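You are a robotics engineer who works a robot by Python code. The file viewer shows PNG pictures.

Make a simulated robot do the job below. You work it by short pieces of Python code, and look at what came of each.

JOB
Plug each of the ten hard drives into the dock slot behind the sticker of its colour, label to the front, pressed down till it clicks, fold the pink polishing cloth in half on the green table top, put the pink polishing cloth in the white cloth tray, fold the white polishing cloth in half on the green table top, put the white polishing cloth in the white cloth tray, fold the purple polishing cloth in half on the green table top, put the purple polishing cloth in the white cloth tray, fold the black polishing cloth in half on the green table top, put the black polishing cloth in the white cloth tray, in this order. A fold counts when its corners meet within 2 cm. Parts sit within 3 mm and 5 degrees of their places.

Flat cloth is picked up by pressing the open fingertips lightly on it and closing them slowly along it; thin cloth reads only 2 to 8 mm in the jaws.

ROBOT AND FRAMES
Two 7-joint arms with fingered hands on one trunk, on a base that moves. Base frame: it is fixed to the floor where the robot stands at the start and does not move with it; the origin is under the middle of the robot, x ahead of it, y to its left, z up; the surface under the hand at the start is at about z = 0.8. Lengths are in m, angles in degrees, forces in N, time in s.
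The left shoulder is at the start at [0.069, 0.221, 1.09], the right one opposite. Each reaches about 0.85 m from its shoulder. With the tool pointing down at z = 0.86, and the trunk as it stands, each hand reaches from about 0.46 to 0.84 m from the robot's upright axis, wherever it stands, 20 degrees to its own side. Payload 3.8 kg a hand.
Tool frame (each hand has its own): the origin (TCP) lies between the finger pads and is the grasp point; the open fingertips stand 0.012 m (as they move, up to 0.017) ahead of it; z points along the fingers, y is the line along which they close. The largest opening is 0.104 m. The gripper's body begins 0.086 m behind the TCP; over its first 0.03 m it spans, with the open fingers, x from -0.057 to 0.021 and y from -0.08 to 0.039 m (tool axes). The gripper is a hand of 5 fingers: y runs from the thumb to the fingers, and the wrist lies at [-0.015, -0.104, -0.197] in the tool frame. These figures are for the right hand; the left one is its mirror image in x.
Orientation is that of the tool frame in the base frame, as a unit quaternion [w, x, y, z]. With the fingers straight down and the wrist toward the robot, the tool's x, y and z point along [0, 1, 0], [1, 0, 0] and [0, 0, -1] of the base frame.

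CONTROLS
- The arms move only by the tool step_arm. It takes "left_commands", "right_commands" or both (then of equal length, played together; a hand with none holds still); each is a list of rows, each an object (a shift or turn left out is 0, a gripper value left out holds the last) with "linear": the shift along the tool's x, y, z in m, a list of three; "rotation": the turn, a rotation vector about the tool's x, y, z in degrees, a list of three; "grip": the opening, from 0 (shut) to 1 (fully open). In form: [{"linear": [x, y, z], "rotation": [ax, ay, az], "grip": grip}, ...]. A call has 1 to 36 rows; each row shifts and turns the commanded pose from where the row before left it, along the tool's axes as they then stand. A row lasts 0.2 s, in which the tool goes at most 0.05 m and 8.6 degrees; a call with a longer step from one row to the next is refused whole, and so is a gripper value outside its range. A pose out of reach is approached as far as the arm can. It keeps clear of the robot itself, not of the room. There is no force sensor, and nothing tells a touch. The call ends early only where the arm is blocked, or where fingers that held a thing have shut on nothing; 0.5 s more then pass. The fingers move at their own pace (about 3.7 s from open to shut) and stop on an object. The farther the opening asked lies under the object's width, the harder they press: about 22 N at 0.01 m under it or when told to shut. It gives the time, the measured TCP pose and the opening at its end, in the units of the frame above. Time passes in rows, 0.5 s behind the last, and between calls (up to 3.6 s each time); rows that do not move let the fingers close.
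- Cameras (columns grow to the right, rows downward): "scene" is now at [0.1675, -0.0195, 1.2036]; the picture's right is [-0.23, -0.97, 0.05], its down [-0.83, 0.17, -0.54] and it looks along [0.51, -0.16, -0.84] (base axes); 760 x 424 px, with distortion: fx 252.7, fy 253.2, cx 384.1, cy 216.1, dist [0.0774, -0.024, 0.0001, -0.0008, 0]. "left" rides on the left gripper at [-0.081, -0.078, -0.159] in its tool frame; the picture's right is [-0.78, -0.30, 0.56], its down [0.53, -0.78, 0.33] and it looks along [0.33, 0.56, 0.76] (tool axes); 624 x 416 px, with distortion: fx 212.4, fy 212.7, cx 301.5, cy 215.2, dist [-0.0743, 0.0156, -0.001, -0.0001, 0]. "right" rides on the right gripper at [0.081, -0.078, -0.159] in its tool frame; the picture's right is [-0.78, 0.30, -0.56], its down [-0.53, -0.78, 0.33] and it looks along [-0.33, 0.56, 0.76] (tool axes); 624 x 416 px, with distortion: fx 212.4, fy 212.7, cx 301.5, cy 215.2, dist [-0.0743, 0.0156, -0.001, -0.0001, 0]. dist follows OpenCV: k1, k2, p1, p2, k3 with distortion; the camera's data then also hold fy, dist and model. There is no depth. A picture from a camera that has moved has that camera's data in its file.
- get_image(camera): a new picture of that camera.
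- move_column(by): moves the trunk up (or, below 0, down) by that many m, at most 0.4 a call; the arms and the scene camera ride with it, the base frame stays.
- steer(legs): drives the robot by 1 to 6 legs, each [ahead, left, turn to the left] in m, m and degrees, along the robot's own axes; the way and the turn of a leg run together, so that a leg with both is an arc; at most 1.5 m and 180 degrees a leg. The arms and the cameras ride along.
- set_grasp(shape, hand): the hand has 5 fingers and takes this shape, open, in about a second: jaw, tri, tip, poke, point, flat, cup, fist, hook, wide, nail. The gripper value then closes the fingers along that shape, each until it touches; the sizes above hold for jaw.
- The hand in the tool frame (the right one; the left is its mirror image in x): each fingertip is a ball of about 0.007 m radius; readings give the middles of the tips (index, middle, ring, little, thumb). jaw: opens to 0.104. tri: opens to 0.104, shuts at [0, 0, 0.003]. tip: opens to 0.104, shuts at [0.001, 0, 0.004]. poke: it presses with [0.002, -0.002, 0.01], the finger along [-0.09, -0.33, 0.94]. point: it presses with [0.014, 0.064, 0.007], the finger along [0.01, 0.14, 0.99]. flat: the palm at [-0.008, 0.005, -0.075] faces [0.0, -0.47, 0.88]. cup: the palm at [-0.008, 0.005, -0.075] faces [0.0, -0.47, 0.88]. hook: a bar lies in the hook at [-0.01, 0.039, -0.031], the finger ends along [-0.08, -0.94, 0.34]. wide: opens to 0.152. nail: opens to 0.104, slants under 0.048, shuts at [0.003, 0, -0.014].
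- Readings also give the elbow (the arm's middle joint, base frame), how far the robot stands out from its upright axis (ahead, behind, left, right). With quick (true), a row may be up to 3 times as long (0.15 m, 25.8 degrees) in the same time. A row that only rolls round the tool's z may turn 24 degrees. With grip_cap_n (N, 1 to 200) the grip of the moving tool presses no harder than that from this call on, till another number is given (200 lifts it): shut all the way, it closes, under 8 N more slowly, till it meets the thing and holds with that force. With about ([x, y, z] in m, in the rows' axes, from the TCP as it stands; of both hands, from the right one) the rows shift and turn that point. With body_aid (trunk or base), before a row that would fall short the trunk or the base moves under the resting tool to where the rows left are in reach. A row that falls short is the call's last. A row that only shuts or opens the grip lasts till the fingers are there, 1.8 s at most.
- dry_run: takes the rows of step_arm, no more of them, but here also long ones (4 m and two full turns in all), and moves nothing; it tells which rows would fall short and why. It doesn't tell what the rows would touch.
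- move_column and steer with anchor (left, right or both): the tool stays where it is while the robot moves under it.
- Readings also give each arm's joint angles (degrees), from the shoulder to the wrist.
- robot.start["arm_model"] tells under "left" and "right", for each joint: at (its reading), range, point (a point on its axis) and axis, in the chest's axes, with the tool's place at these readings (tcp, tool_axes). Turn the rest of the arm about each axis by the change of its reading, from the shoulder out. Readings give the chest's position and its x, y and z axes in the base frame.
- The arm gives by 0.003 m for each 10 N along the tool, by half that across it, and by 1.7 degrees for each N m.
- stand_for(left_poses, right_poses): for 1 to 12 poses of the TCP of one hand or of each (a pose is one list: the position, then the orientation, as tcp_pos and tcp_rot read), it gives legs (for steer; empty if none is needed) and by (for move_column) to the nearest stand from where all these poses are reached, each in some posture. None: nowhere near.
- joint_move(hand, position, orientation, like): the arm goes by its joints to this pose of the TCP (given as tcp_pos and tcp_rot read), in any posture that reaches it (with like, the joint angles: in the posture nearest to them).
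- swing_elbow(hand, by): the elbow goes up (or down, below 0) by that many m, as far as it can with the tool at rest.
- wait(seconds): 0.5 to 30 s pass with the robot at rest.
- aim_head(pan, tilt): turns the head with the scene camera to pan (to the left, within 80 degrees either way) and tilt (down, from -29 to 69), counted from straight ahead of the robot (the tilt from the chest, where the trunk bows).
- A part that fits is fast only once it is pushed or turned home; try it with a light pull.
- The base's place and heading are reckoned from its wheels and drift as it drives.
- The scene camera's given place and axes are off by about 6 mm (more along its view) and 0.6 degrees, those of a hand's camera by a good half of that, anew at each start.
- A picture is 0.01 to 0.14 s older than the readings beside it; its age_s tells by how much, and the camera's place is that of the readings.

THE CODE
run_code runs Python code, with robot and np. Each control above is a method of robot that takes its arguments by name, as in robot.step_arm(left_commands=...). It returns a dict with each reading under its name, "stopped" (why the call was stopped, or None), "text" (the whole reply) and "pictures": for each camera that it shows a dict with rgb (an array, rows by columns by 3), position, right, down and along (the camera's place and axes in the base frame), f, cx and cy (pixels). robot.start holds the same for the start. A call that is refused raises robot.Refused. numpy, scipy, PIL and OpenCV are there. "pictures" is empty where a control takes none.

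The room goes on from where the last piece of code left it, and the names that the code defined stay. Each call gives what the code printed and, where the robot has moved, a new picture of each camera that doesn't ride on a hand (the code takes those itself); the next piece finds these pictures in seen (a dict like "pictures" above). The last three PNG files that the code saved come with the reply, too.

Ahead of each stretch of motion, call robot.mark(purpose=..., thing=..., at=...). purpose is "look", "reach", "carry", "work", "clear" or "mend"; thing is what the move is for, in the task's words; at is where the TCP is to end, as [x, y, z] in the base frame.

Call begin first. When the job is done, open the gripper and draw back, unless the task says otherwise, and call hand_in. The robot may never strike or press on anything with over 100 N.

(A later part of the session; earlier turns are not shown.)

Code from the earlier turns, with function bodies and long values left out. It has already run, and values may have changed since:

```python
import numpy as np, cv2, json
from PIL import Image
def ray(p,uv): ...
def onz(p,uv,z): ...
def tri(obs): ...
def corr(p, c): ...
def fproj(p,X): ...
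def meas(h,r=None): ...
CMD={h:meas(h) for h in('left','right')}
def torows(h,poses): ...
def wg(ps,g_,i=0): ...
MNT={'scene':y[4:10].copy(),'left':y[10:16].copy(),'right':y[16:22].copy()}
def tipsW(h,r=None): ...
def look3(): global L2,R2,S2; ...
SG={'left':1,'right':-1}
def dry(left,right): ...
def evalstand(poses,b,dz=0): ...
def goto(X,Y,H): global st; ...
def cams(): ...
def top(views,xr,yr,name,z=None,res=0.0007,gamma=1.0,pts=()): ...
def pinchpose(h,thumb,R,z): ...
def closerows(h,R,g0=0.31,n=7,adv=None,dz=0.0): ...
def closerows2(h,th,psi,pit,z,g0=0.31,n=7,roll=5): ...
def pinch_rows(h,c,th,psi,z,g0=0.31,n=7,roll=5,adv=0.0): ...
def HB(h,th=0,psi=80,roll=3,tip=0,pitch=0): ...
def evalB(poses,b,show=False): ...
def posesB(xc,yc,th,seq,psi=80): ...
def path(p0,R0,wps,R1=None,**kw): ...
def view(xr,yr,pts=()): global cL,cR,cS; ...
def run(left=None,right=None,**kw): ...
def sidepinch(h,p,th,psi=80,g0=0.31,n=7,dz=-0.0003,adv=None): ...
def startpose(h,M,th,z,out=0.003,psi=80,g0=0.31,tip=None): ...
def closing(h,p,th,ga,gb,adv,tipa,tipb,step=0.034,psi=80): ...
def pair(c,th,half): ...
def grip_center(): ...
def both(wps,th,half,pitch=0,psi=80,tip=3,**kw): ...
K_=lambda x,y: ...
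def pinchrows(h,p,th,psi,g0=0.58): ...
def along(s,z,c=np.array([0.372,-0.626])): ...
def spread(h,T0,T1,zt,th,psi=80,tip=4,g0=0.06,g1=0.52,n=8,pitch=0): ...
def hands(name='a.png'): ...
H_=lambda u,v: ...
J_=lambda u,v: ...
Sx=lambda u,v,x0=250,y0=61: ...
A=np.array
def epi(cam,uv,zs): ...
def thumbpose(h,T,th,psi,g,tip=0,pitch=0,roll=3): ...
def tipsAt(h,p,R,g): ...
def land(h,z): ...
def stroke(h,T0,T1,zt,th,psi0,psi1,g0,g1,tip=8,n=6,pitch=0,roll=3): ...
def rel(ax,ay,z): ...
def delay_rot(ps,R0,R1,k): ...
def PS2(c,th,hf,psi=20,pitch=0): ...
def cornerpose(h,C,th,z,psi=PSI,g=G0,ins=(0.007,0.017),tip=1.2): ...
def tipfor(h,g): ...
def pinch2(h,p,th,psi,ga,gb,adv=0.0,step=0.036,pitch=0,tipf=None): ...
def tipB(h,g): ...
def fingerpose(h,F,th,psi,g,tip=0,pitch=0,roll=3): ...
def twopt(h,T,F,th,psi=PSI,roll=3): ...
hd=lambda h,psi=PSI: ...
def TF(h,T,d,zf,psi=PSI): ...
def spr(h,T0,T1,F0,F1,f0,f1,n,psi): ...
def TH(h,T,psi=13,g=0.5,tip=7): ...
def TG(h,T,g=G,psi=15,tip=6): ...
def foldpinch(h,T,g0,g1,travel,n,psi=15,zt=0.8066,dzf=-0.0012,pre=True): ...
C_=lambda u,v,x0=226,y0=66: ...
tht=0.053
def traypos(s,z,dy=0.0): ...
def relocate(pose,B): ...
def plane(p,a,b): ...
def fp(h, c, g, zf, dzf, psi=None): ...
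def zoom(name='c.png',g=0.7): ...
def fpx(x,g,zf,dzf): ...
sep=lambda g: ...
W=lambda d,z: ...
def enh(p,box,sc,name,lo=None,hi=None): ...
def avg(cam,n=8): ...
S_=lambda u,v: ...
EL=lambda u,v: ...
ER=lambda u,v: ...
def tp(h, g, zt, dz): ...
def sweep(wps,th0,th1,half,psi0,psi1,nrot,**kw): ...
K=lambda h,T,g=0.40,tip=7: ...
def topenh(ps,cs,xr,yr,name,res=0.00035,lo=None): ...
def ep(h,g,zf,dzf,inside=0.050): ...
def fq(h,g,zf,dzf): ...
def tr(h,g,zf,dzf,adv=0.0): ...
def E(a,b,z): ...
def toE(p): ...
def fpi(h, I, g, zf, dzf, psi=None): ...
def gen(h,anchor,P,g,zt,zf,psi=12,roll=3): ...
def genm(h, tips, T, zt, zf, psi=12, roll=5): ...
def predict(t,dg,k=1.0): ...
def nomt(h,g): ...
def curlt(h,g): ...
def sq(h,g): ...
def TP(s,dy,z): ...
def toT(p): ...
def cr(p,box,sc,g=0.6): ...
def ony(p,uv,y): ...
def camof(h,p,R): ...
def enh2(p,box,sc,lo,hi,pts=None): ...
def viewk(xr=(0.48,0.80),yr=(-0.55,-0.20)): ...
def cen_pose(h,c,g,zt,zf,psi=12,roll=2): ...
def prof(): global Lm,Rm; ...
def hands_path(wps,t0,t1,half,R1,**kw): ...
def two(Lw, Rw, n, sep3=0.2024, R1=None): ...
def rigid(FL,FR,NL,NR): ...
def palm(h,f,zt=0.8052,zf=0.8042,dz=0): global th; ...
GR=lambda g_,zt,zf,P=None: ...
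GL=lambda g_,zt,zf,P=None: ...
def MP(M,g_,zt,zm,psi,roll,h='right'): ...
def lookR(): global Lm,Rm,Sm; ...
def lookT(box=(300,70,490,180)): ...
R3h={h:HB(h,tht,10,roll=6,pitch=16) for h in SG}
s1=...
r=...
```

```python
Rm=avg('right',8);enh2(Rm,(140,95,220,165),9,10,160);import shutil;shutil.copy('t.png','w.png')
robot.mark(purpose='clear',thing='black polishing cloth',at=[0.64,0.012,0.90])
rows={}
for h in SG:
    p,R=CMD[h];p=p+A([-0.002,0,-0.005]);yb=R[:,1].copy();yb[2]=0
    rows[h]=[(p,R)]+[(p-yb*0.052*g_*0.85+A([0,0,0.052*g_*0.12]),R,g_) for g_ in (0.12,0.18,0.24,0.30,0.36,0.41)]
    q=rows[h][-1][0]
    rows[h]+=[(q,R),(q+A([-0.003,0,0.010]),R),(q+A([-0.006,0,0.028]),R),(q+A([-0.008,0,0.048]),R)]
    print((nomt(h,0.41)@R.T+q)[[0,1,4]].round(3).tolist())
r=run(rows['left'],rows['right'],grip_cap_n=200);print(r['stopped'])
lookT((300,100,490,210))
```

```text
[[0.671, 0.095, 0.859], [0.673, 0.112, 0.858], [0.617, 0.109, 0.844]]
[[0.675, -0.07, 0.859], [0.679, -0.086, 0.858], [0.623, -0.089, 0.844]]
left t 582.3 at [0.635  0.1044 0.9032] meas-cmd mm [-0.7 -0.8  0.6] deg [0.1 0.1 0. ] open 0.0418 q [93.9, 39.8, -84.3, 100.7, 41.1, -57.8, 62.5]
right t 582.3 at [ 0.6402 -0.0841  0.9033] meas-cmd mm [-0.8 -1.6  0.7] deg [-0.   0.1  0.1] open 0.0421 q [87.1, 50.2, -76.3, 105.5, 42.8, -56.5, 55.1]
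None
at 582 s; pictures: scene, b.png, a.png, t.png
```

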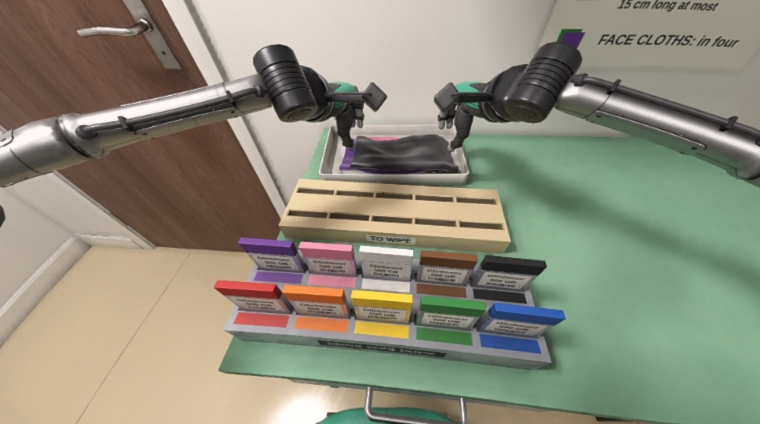

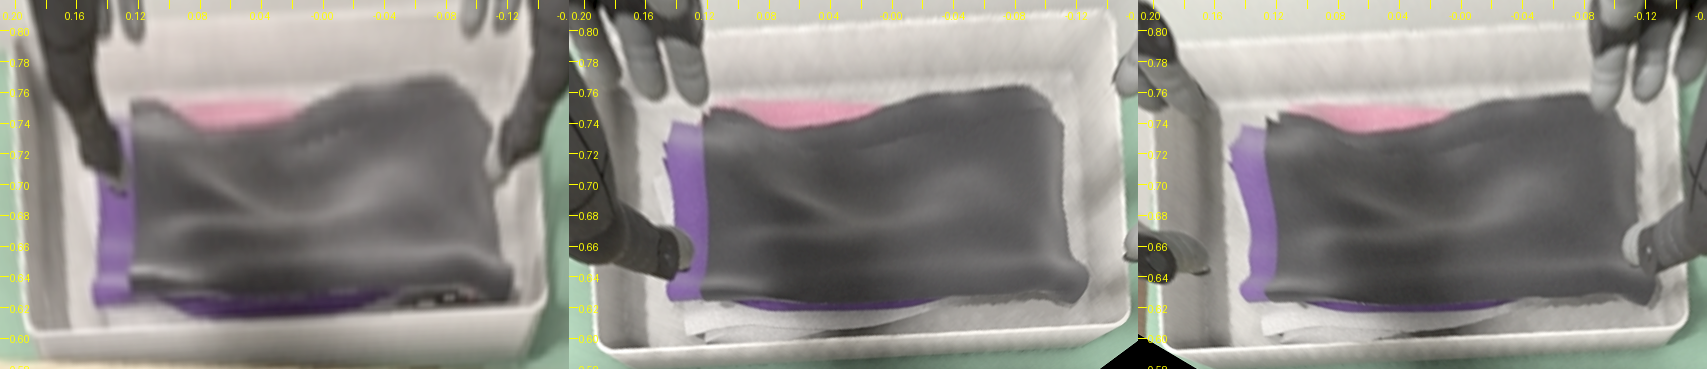

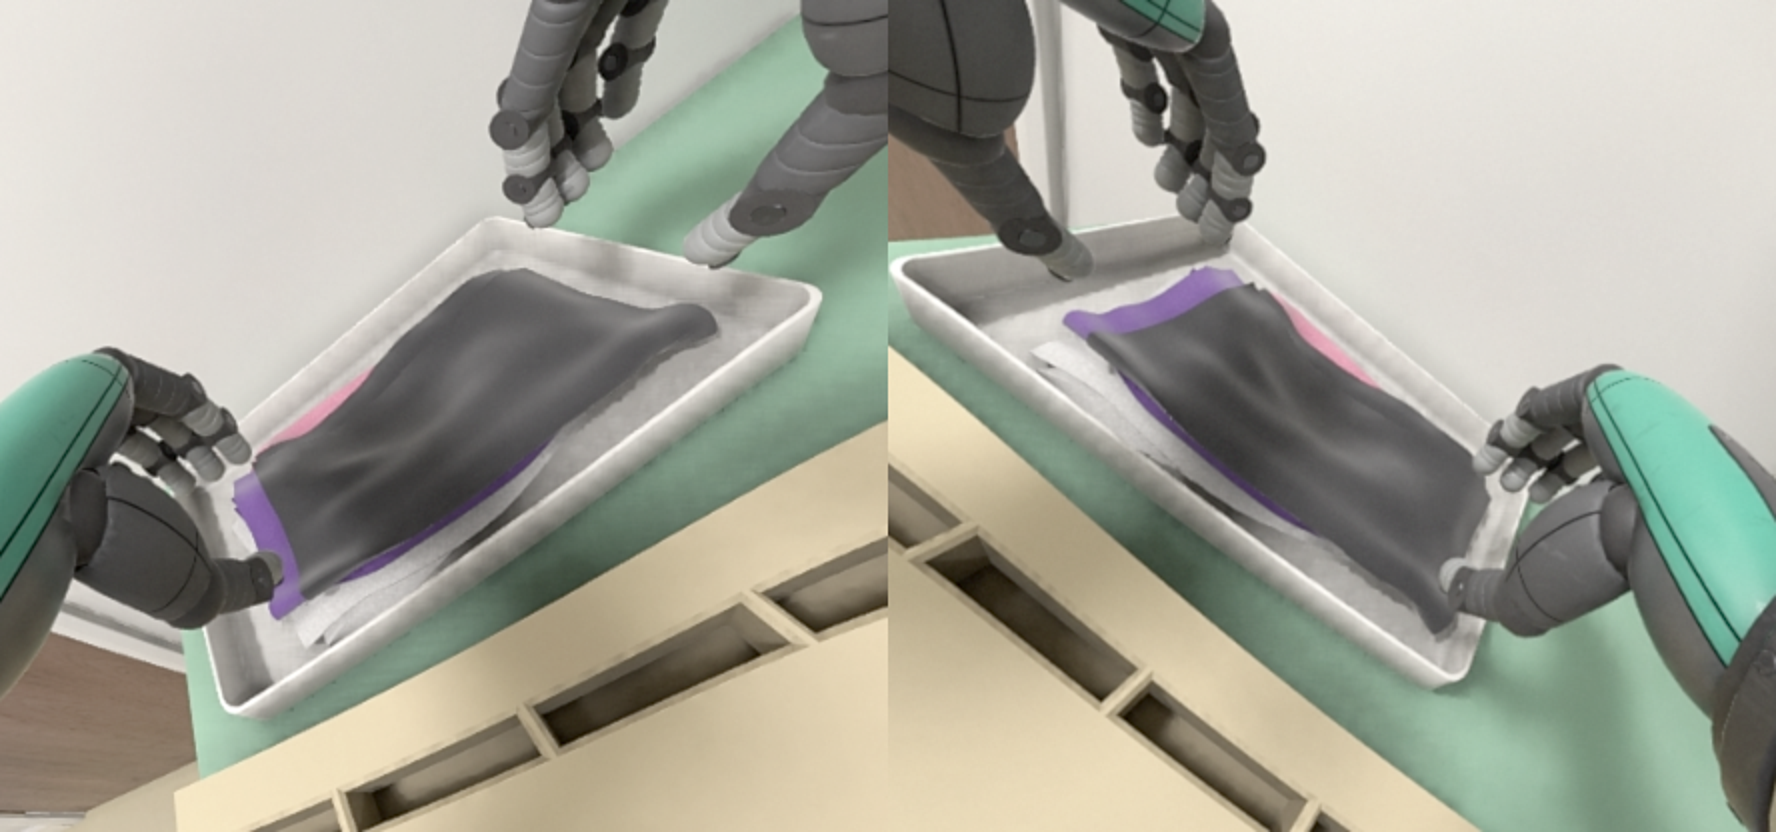

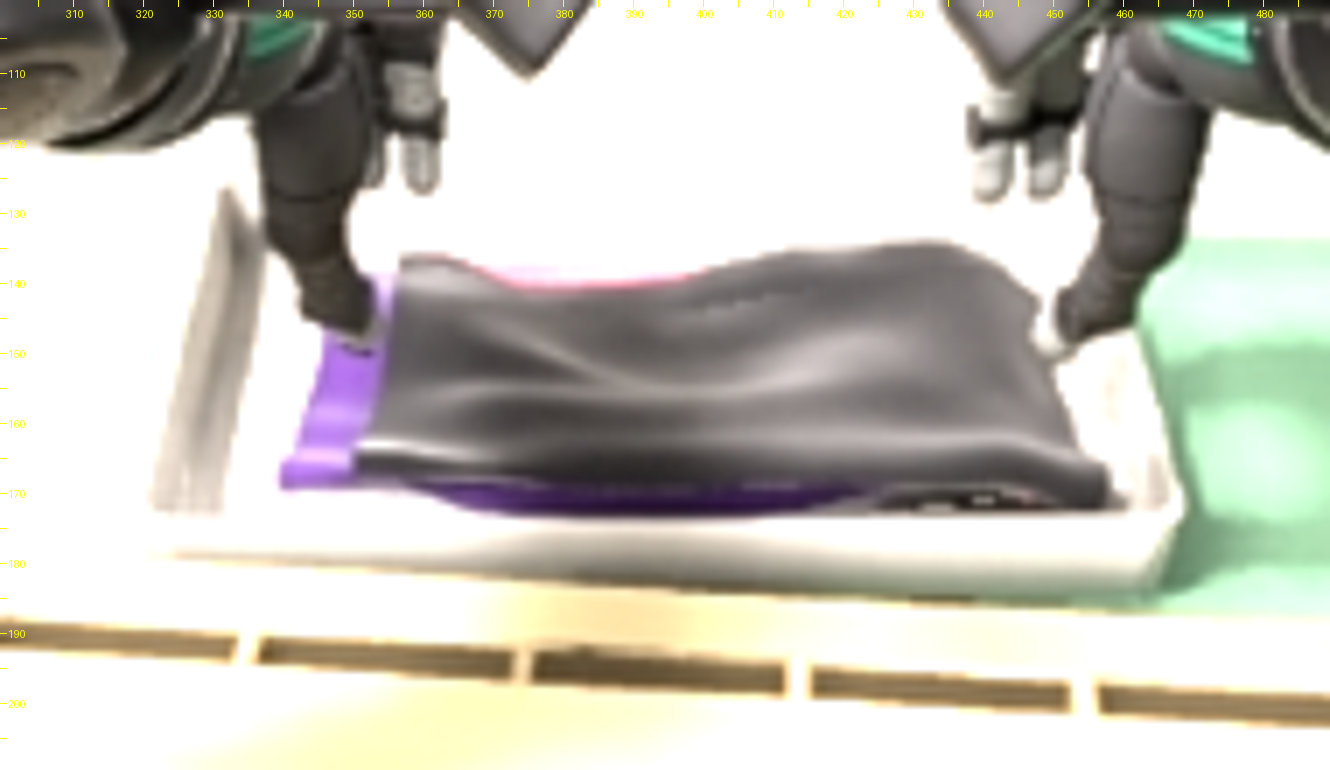

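```python
Lm=avg('left',12);Rm=avg('right',12)
a=enh2(Lm,(285,215,335,275),11,10,255);b=enh2(Rm,(135,120,205,180),11,10,255)
Image.fromarray(np.hstack([a,b])).save('u.png')
a=enh2(Lm,(400,120,480,180),11,15,130);b=enh2(Rm,(265,205,325,265),11,15,130)
Image.fromarray(np.hstack([a,b])).save('v.png')
```

```text
at 582 s; pictures: u.png, t.png, v.png
```

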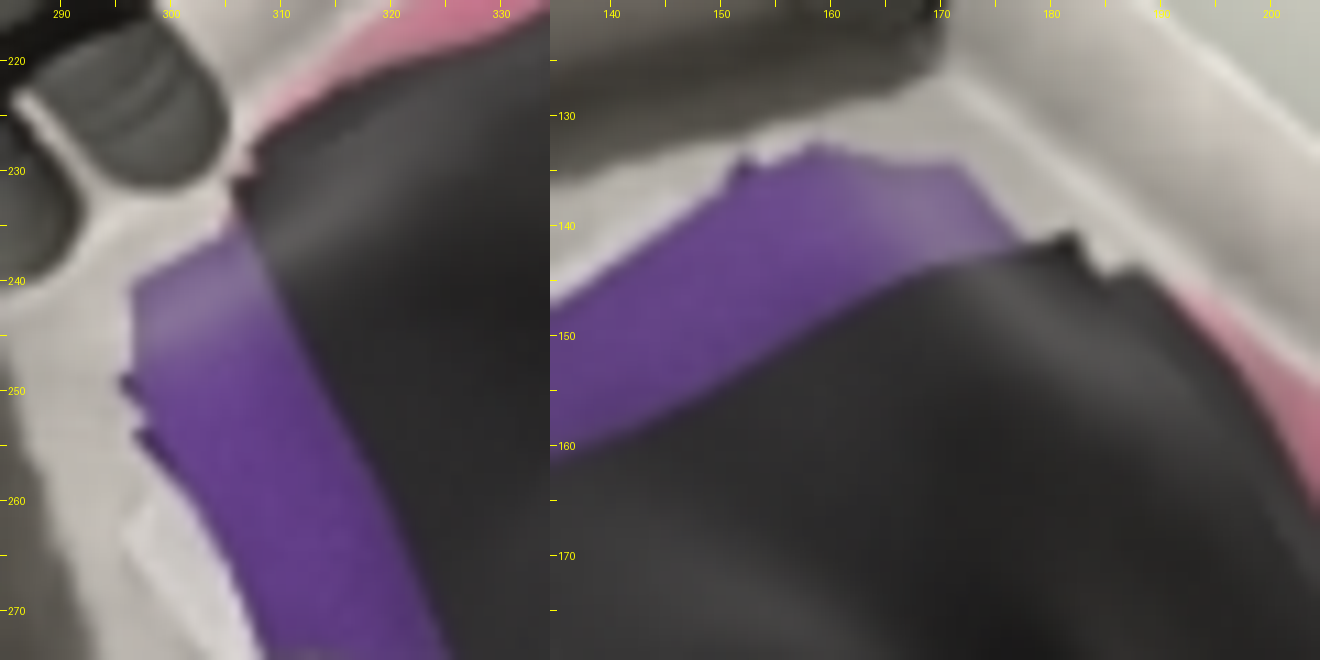

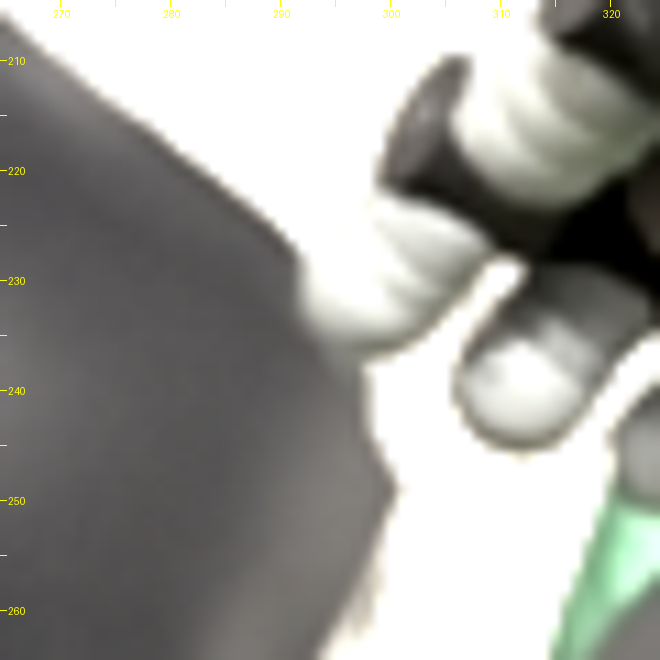

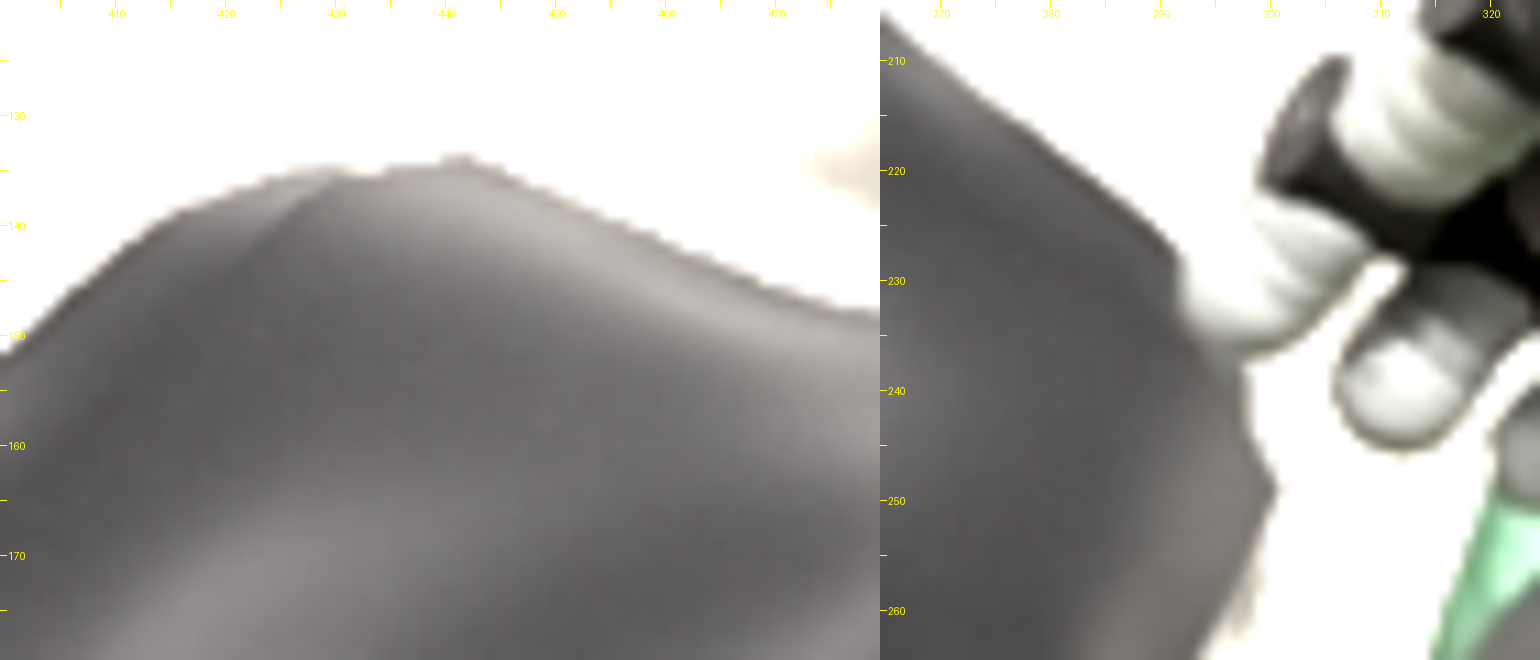

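```python
T1={'left':A([0.695,0.235,0.872]),'right':A([0.705,-0.20,0.868])}
rows={}
for h in SG:
    p,R=CMD[h];Rt=HB(h,tht,48,tip=16)
    rows[h]=path(p,R,[0.5*(p+T1[h])+A([0,SG[h]*0.02,0.018]),T1[h]],Rt,n=7,rad=0.03)
    print(h,(nomt(h,0.41)@Rt.T+T1[h])[[0,1,3,4]].round(3).tolist(),(T1[h]+Rt@A([-SG[h]*0.081,-0.078,-0.159])).round(3))
if dry(rows['left'],rows['right']):
    robot.mark(purpose='look',thing='black polishing cloth',at=[0.705,-0.20,0.868])
    r=run(rows['left'],rows['right']);print(r['stopped'])
    look3();cS,cL,cR=cams()
    Lm=avg('left',12);Rm=avg('right',12);V1={'L':corr(Lm,MNT['left']),'R':corr(Rm,MNT['right'])}
    a=np.hstack([Lm['rgb'],Rm['rgb']]);Image.fromarray((255*(a/255.)**0.7).astype(np.uint8)).resize((1872,624),Image.BICUBIC).save('a.png')
    cl_=fproj(cL,np.array([[0.715,0.135,0.82]]))[0].astype(int);cr2=fproj(cR,np.array([[0.72,-0.105,0.82]]))[0].astype(int);print(cl_,cr2)
    a=enh2(Lm,(cl_[0]-50,cl_[1]-45,cl_[0]+50,cl_[1]+45),9,5,230);b=enh2(Rm,(cr2[0]-50,cr2[1]-45,cr2[0]+50,cr2[1]+45),9,5,170)
    Image.fromarray(np.hstack([a,b])).save('t.png')
```

```text
left [[0.71, 0.211, 0.876], [0.722, 0.222, 0.876], [0.744, 0.246, 0.89], [0.676, 0.254, 0.861]] [0.559 0.268 1.007]
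right [[0.718, -0.174, 0.872], [0.731, -0.184, 0.872], [0.755, -0.206, 0.886], [0.688, -0.221, 0.857]] [ 0.573 -0.248  1.003]
every row is in reach
left t 584.4 at [0.6946 0.2352 0.8733] meas-cmd mm [-0.4  0.2  1.3] deg [-0.1 -0.1 -0.1] open 0.0418 q [87.0, 39.9, -71.9, 58.7, 112.7, -49.5, -44.9]
right t 584.4 at [ 0.7047 -0.2012  0.8688] meas-cmd mm [-0.3 -1.2  0.8] deg [ 0.2 -0.2 -0.1] open 0.0421 q [82.3, 46.8, -65.6, 60.9, 113.3, -53.1, -49.0]
None
[351 197] [254 201]
at 584 s; pictures: scene, a.png, t.png
```

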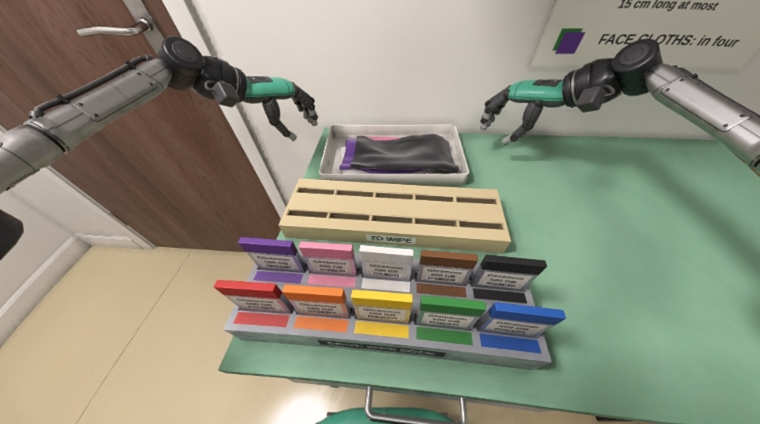

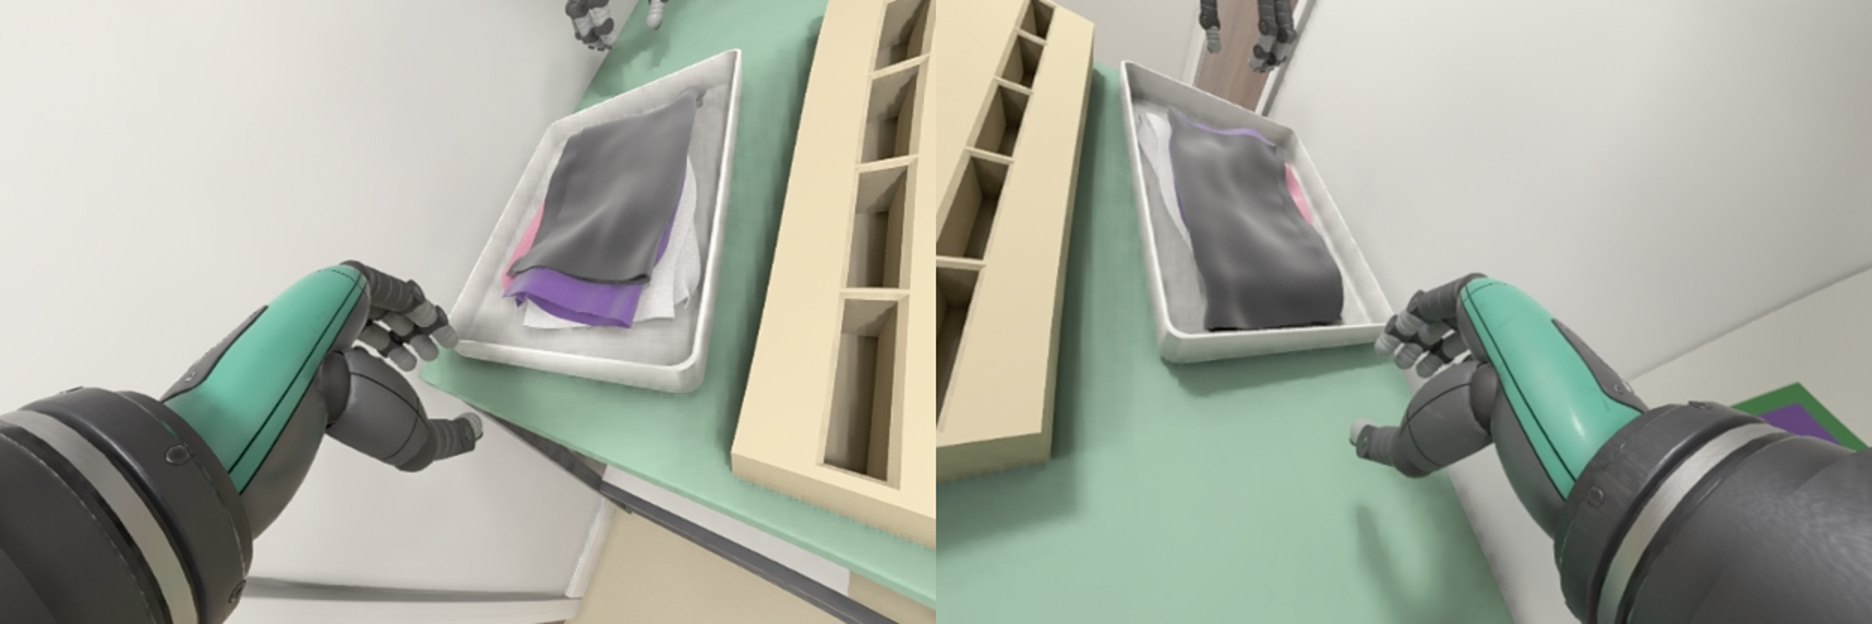

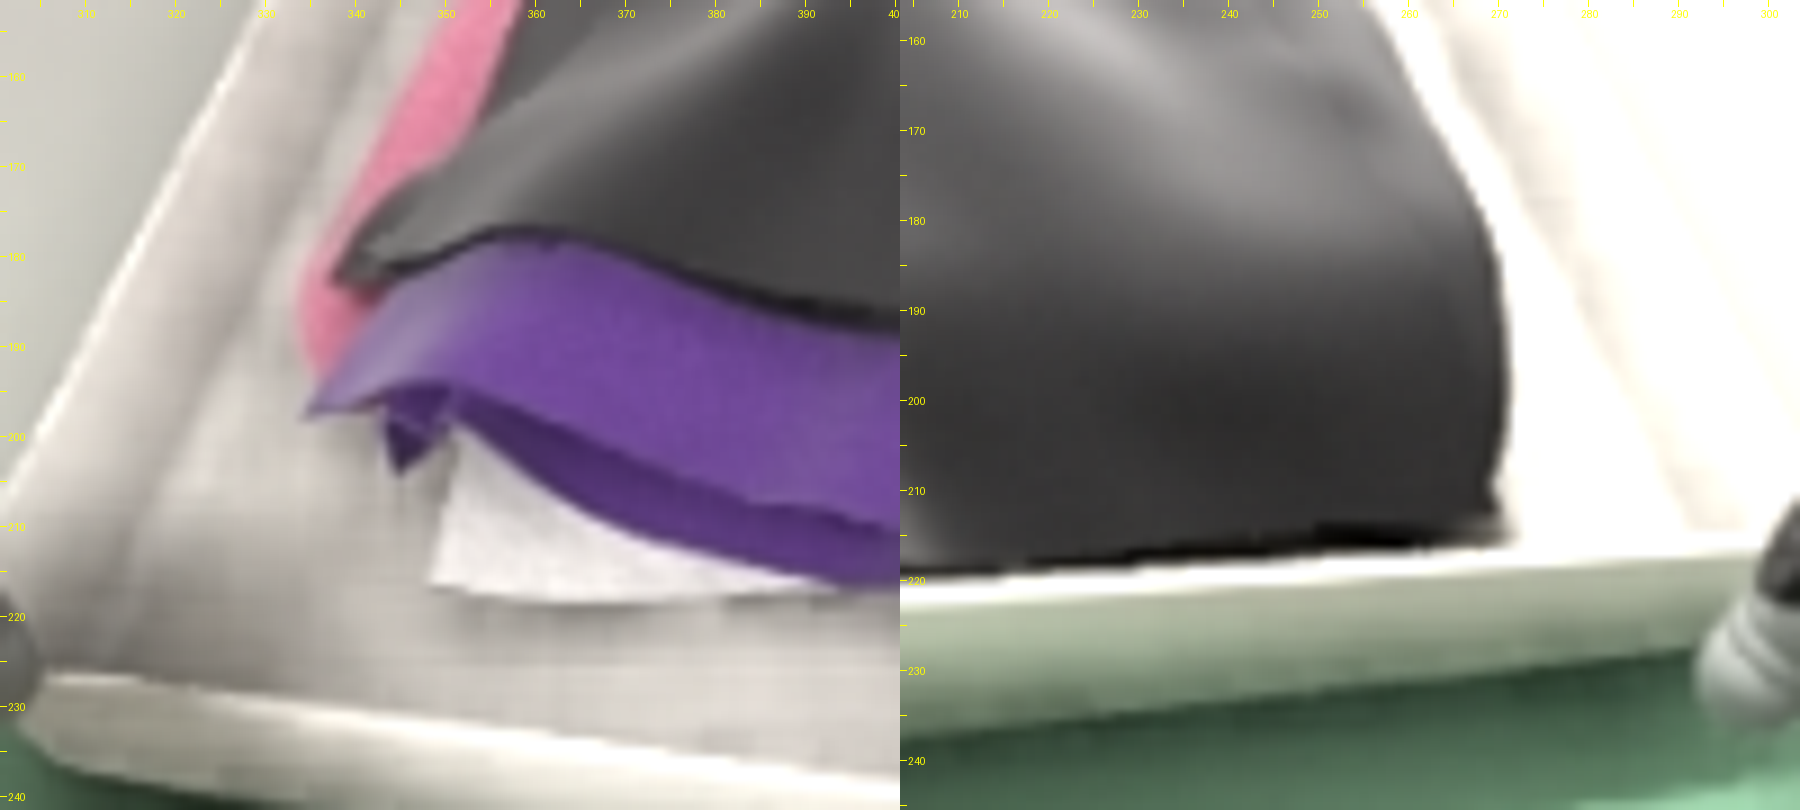

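```python
def moved(cam,h,p0,R0):
    p,R=meas(h);Q=R0@R.T;c=dict(cam)
    c['position']=p0+Q@(A(cam['position'])-p)
    for k in ('right','down','along'):c[k]=Q@A(cam[k])
    return c
oL=moved(V1['L'],'left',A([0.635,0.1044,0.9032]),R3h['left']);oR=moved(V1['R'],'right',A([0.6402,-0.0841,0.9033]),R3h['right'])
pt=tri([(V1['L'],(334,197.5)),(oL,(296.5,240.5)),(oR,(171.5,134.3))]);print('top',pt)
for a,b in [((295.5,249),(159,132.5)),((296.5,254),(152,133.5))]:
    for v in [(345,204.5),(351,198),(343.3,197)]:
        X,e=tri([(V1['L'],v),(oL,a),(oR,b)]);print(a,v,X.round(4),np.abs(e).max(),np.linalg.norm(X-pt[0]).round(4))
    X,e=tri([(V1['L'],(345,204.5)),(oL,a)]);print('  2v',X.round(4),e,np.linalg.norm(X-pt[0]).round(4))
a=enh2(Rm,(240,165,290,225),14,25,85);b=enh2(Lm,(325,170,375,230),14,5,200)
Image.fromarray(np.hstack([a,b])).save('t.png')
```

```text
top (array([0.73686519, 0.13981513, 0.8245155 ]), [array([1.1, 0.7]), array([ 0.2, -0.3]), array([ 0.5, -0.9])])
(295.5, 249) (345, 204.5) [0.7206 0.1465 0.8238] 1.9 0.0176
(295.5, 249) (351, 198) [0.7119 0.1411 0.8313] 3.2 0.0259
(295.5, 249) (343.3, 197) [0.7167 0.1427 0.8306] 1.0 0.0212
  2v [0.721  0.1462 0.8229] [array([-1.7, -1. ]), array([0.8, 1.4])] 0.0172
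(296.5, 254) (345, 204.5) [0.7143 0.1487 0.8237] 1.8 0.0243
(296.5, 254) (351, 198) [0.706  0.1432 0.831 ] 0.7 0.0317
(296.5, 254) (343.3, 197) [0.7104 0.1448 0.8306] 4.6 0.0276
  2v [0.7164 0.148  0.8228] [array([0.7, 0.4]), array([-0.4, -0.6])] 0.0221
at 584 s; pictures: t.png
```

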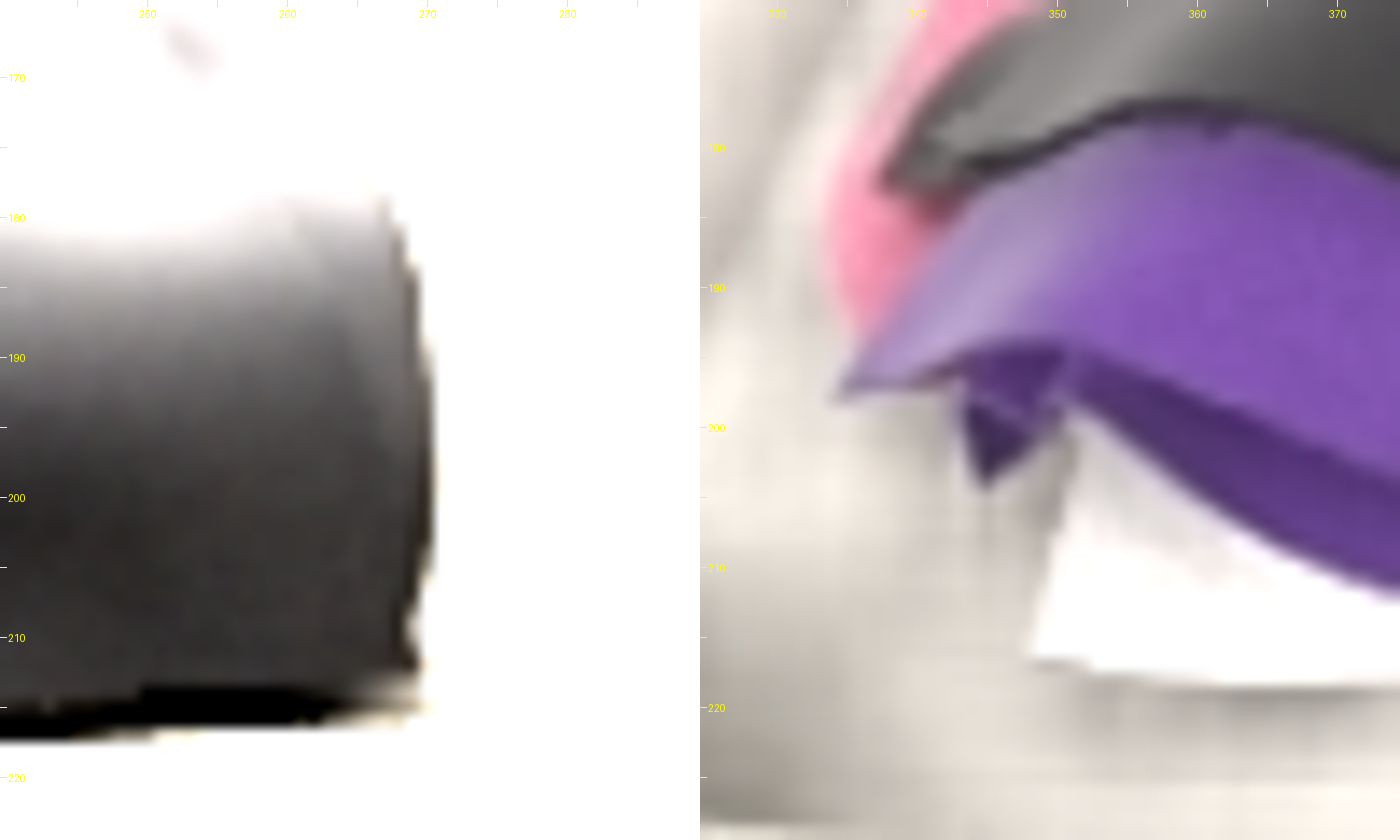

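```python
def epi(c1,u1,c2,u2):
    d1=ray(c1,A(u1,float));d2=ray(c2,A(u2,float));n=np.cross(d1,d2);n/=np.linalg.norm(n);return round(float((A(c2['position'])-A(c1['position']))@n)*1e3,1)
print('top corner',epi(V1['L'],(334,197.5),oL,(296.5,240.5)),epi(V1['L'],(334,197.5),oR,(171.5,134.3)),epi(oL,(296.5,240.5),oR,(171.5,134.3)))
for v in [(345,204.5),(343.3,197),(351,198),(348,200)]:
    print(v,[epi(V1['L'],v,oL,a) for a in [(295.5,249),(296.5,254)]],[epi(V1['L'],v,oR,b) for b in [(159,132.5),(152,133.5)]])
print([[epi(oL,a,oR,b) for b in [(159,132.5),(152,133.5)]] for a in [(295.5,249),(296.5,254)]])
Sm=avg('scene',16);cS=corr(Sm,MNT['scene'])
enh2(Sm,(335,128,370,160),22,20,255,pts=[pt[0],A([0.721,0.1462,0.8229]),A([0.7164,0.148,0.8228])])
print(fproj(cS,np.array([pt[0],[0.721,0.1462,0.8229],[0.7164,0.148,0.8228]])))
```

```text
top corner -1.9 -3.1 -1.3
(345, 204.5) [4.9, -2.1] [3.5, -4.0]
(343.3, 197) [-1.7, -8.4] [-2.9, -10.1]
(351, 198) [6.9, 0.2] [5.9, -1.4]
(348, 200) [5.1, -1.7] [4.0, -3.4]
[[-1.3, -7.7], [5.5, -1.7]]
Traceback (most recent call last):
  File "code311", line 8, in <module>
    enh2(Sm,(335,128,370,160),22,20,255,pts=[pt[0],A([0.721,0.1462,0.8229]),A([0.7164,0.148,0.8228])])
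    ~~~~^^^^^^^^^^^^^^^^^^^^^^^^^^^^^^^^^^^^^^^^^^^^^^^^^^^^^^^^^^^^^^^^^^^^^^^^^^^^^^^^^^^^^^^^^^^^^^
  File "code249", line 6, in enh2
    q_=dict(p);a=p['rgb'].astype(float);q_['rgb']=(np.clip((a-lo)/(hi-lo),0,1)*255).astype(np.uint8);crop(q_,box,sc,'t.png',pts=pts,grid=5);return np.array(Image.open('t.png').convert('RGB'))
                                                                                                     ~~~~^^^^^^^^^^^^^^^^^^^^^^^^^^^^^^^^^^
  File "code2", line 47, in crop
    for u,v in np.array(pts).reshape(-1,2):
               ~~~~~~~~~~~~~~~~~~~~~^^^^^^
ValueError: cannot reshape array of size 9 into shape (2)
at 584 s; pictures: none, as the robot has not moved
```

```python
Image.fromarray(enh2(Lm,(320,160,450,235),11,5,230)).save('u.png')
topE=[(351,194),(360,197),(370,201),(385,207.3),(400,210),(412,212)]
botE=[(351,198),(358,204),(365,209),(380,213.3),(400,217.3),(415,218)]
for uv in topE:print('top',uv,ony(V1['L'],uv,0.140),ony(V1['L'],uv,0.144))
for uv in botE:print('bot',uv,ony(V1['L'],uv,0.143),ony(V1['L'],uv,0.148))
for uv in [(348,216.5),(365,218.5)]:print('white',np.round(onz(V1['L'],uv,0.806),3))
for uv in [(360,177),(380,183),(400,188),(425,189)]:print('black',ony(V1['L'],uv,0.122))
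enh2(Sm,(330,125,375,180),16,20,255)
```

```text
top (351, 194) [0.7058 0.14   0.8349] [0.7011 0.144  0.8402]
top (360, 197) [0.6959 0.14   0.8296] [0.6915 0.144  0.8351]
top (370, 201) [0.6859 0.14   0.8226] [0.6817 0.144  0.8283]
top (385, 207.3) [0.6713 0.14   0.8118] [0.6677 0.144  0.8179]
top (400, 210) [0.6549 0.14   0.8087] [0.6517 0.144  0.8148]
top (412, 212) [0.6425 0.14   0.8067] [0.6397 0.144  0.8129]
bot (351, 198) [0.7065 0.143  0.831 ] [0.7004 0.148  0.838 ]
bot (358, 204) [0.7025 0.143  0.8192] [0.6966 0.148  0.8267]
bot (365, 209) [0.6973 0.143  0.8093] [0.6916 0.148  0.8172]
bot (380, 213.3) [0.6799 0.143  0.8027] [0.6749 0.148  0.8108]
bot (400, 217.3) [0.6571 0.143  0.7983] [0.6529 0.148  0.8066]
bot (415, 218) [0.6402 0.143  0.8001] [0.6367 0.148  0.8083]
white [0.719 0.155 0.806]
white [0.694 0.154 0.806]
black [0.6968 0.122  0.8441]
black [0.676 0.122 0.833]
black [0.6558 0.122  0.8244]
black [0.6305 0.122  0.8231]
at 584 s; pictures: u.png, t.png
```

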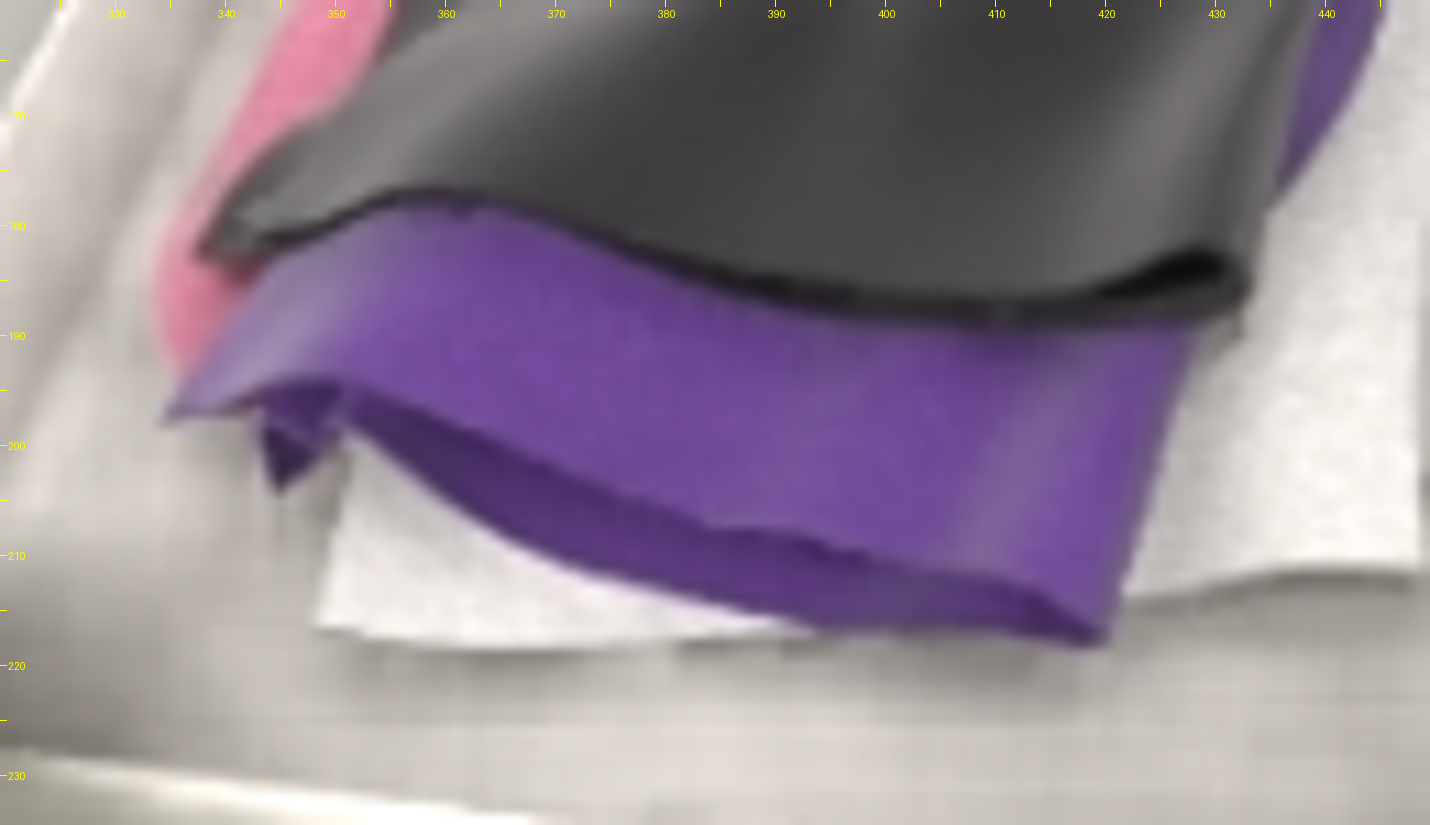

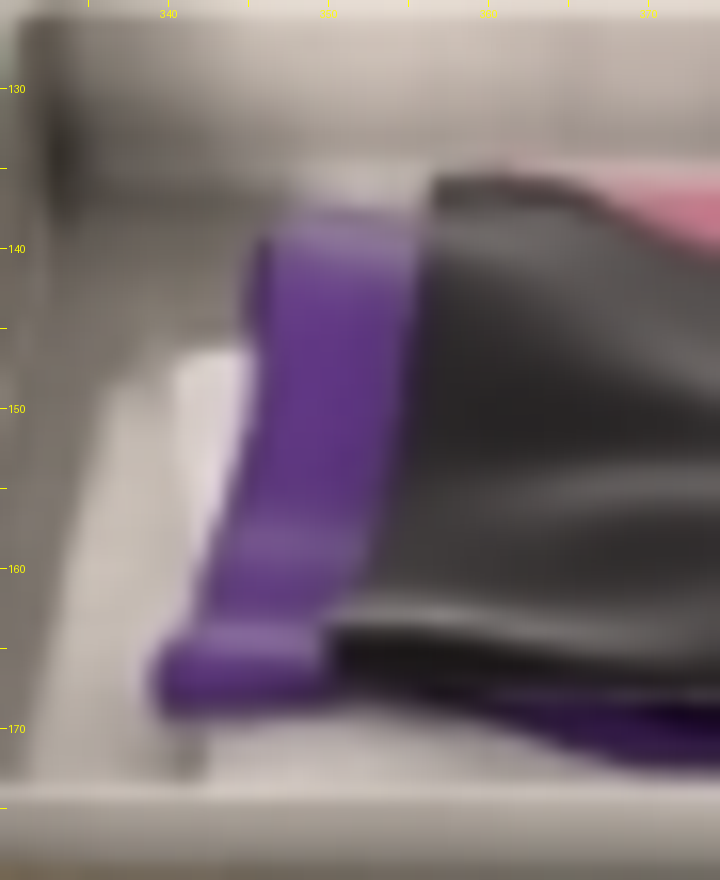

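```python
th=tht
KT=lambda T:TG('left',T,g=0.7,psi=14,tip=20)
p,R,_=KT([0.684,0.135,0.819]);print((nomt('left',0.7)@R.T+p).round(3).tolist(),(p+R@A([-0.081,-0.078,-0.159])).round(3))
ph=KT([0.684,0.135,0.85])[0]
rows=wg(path(*CMD['left'],[ph+A([0,0.02,0.018]),ph],R,n=7,rad=0.02),0.7)
rows+=[KT([0.684,0.135,z])[:2] for z in (0.837,0.827,0.820)]
t=robot.dry_run(left_commands=torows('left',rows))['text'];print(t.split('\n')[0])
if t.startswith('every'):
    robot.mark(purpose='mend',thing='purple polishing cloth',at=list(p))
    r=run(rows[:7],None);print(r['stopped'],tipsW('left').round(4))
def lookP(name='t.png'):
    global Lm,Sm,cL,cS,Rm,cR
    Lm=avg('left',10);cL=corr(Lm,MNT['left']);Sm=avg('scene',8);cS=corr(Sm,MNT['scene'])
    c=fproj(cL,np.array([[0.70,0.135,0.825]]))[0].astype(int)
    a=enh2(Lm,(c[0]-70,c[1]-65,c[0]+70,c[1]+65),7,5,230);top([cL],(0.60,0.78),(0.08,0.19),'b.png',z=0.825,res=0.0002)
    b=np.array(Image.open('b.png').convert('RGB'));b=np.pad(b,((0,a.shape[0]-b.shape[0]),(0,0),(0,0)))
    Image.fromarray(np.hstack([a,b])).save(name)
    return dict(cL)
P0=lookP()
```

```text
[[0.764, 0.113, 0.848], [0.767, 0.129, 0.848], [0.77, 0.147, 0.85], [0.771, 0.162, 0.862], [0.684, 0.135, 0.819]] [0.583 0.081 0.964]
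every row is in reach
left t 586.2 at [0.7235 0.1261 0.8693] meas-cmd mm [-0.5 -1.3  1.3] deg [-0.2  0.1 -0. ] open 0.0723 q [95.0, 32.5, -91.2, 77.4, 45.0, -37.1, 53.6]
None [[0.7637 0.1116 0.8805]
 [0.7674 0.1288 0.8797]
 [0.7696 0.146  0.8822]
 [0.7695 0.1616 0.8949]
 [0.6828 0.1336 0.8513]]
Traceback (most recent call last):
  File "code313", line 19, in <module>
    P0=lookP()
  File "code313", line 15, in lookP
    a=enh2(Lm,(c[0]-70,c[1]-65,c[0]+70,c[1]+65),7,5,230);top([cL],(0.60,0.78),(0.08,0.19),'b.png',z=0.825,res=0.0002)
                                                         ~~~^^^^^^^^^^^^^^^^^^^^^^^^^^^^^^^^^^^^^^^^^^^^^^^^^^^^^^^^^
  File "code54", line 9, in top
    im=Image.fromarray(a);dr=ImageDraw.Draw(im)
TypeError: Cannot handle this data type: (1, 1, 3), <f8
at 586 s; pictures: scene, t.png
```

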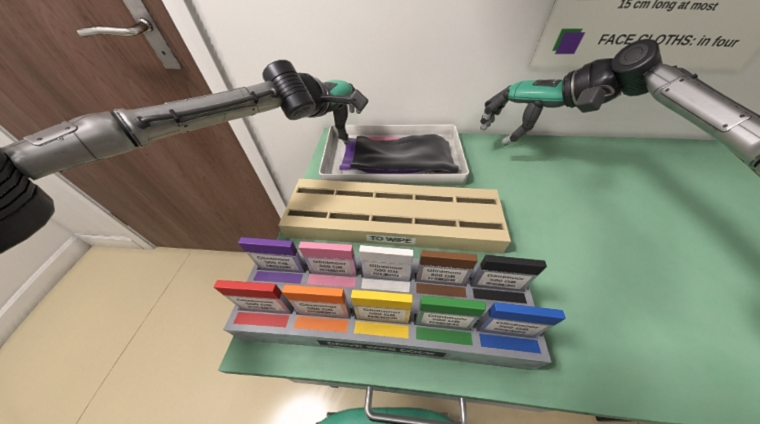

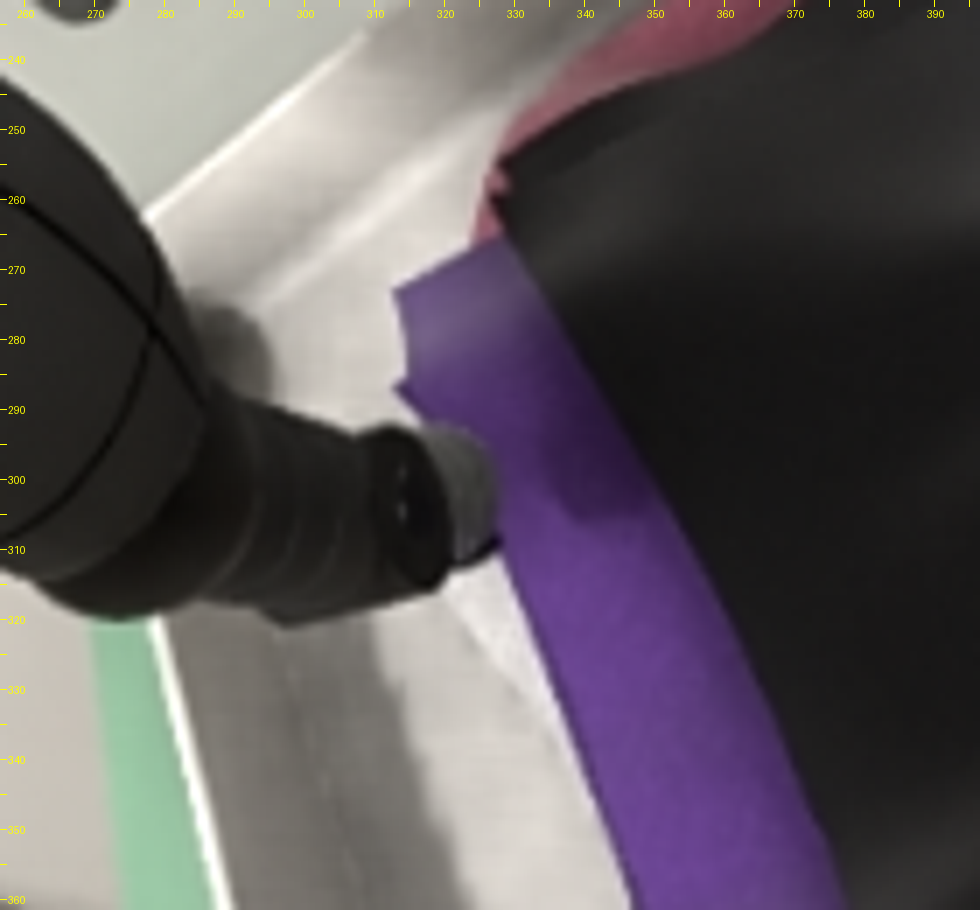

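```python
def lookP(name='t.png'):
    global Lm,Sm,cL,cS
    Lm=avg('left',10);cL=corr(Lm,MNT['left']);Sm=avg('scene',8);cS=corr(Sm,MNT['scene'])
    c=fproj(cL,np.array([[0.69,0.135,0.825]]))[0].astype(int)
    a=enh2(Lm,(c[0]-60,c[1]-70,c[0]+70,c[1]+80),6,5,230);q=dict(cL);q['rgb']=np.clip(Lm['rgb'],0,255).astype(np.uint8)
    top([q],(0.60,0.78),(0.08,0.19),'b.png',z=0.825,res=0.0002,gamma=0.7)
    b=np.array(Image.open('b.png').convert('RGB'));H=max(a.shape[0],b.shape[0]);pd=lambda m:np.pad(m,((0,H-m.shape[0]),(0,0),(0,0)))
    Image.fromarray(np.hstack([pd(a),pd(b)])).save(name)
    return dict(cL)
P0=lookP('u.png')
print(tri([(V1['L'],(334,197.5)),(P0,(312.5,273))]),tri([(V1['L'],(343.3,197)),(P0,(312.5,287))]))
print('black',tri([(V1['L'],(337.3,182.8)),(P0,(327,255))]),tri([(V1['L'],(340.3,179.3)),(P0,(326.5,260))]))
r=run([KT([0.685,0.136,z])[:2] for z in (0.837,0.827,0.820,0.8175)],None);print(tipsW('left')[4])
P1=lookP('v.png')
```

```text
(array([0.73653817, 0.1400115 , 0.8255302 ]), [array([0.8, 0.3]), array([-0.7, -0.9])]) (array([0.71604108, 0.14307912, 0.83181096]), [array([0.9, 0.4]), array([-0.8, -1. ])])
black (array([0.74292992, 0.1161469 , 0.82721141]), [array([0.6, 0.3]), array([-0.5, -0.6])]) (array([0.73140918, 0.11737442, 0.83502411]), [array([1.2, 0.5]), array([-1.1, -1.3])])
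left t 587.3 at [0.7246 0.1272 0.836 ] meas-cmd mm [-0.4 -1.2  0.5] deg [-0.1 -0.  -0.1] open 0.0723 q [91.3, 31.5, -91.1, 75.2, 40.9, -34.6, 55.2]
[0.68397701 0.13479965 0.81797508]
at 587 s; pictures: scene, t.png, b.png, v.png
```

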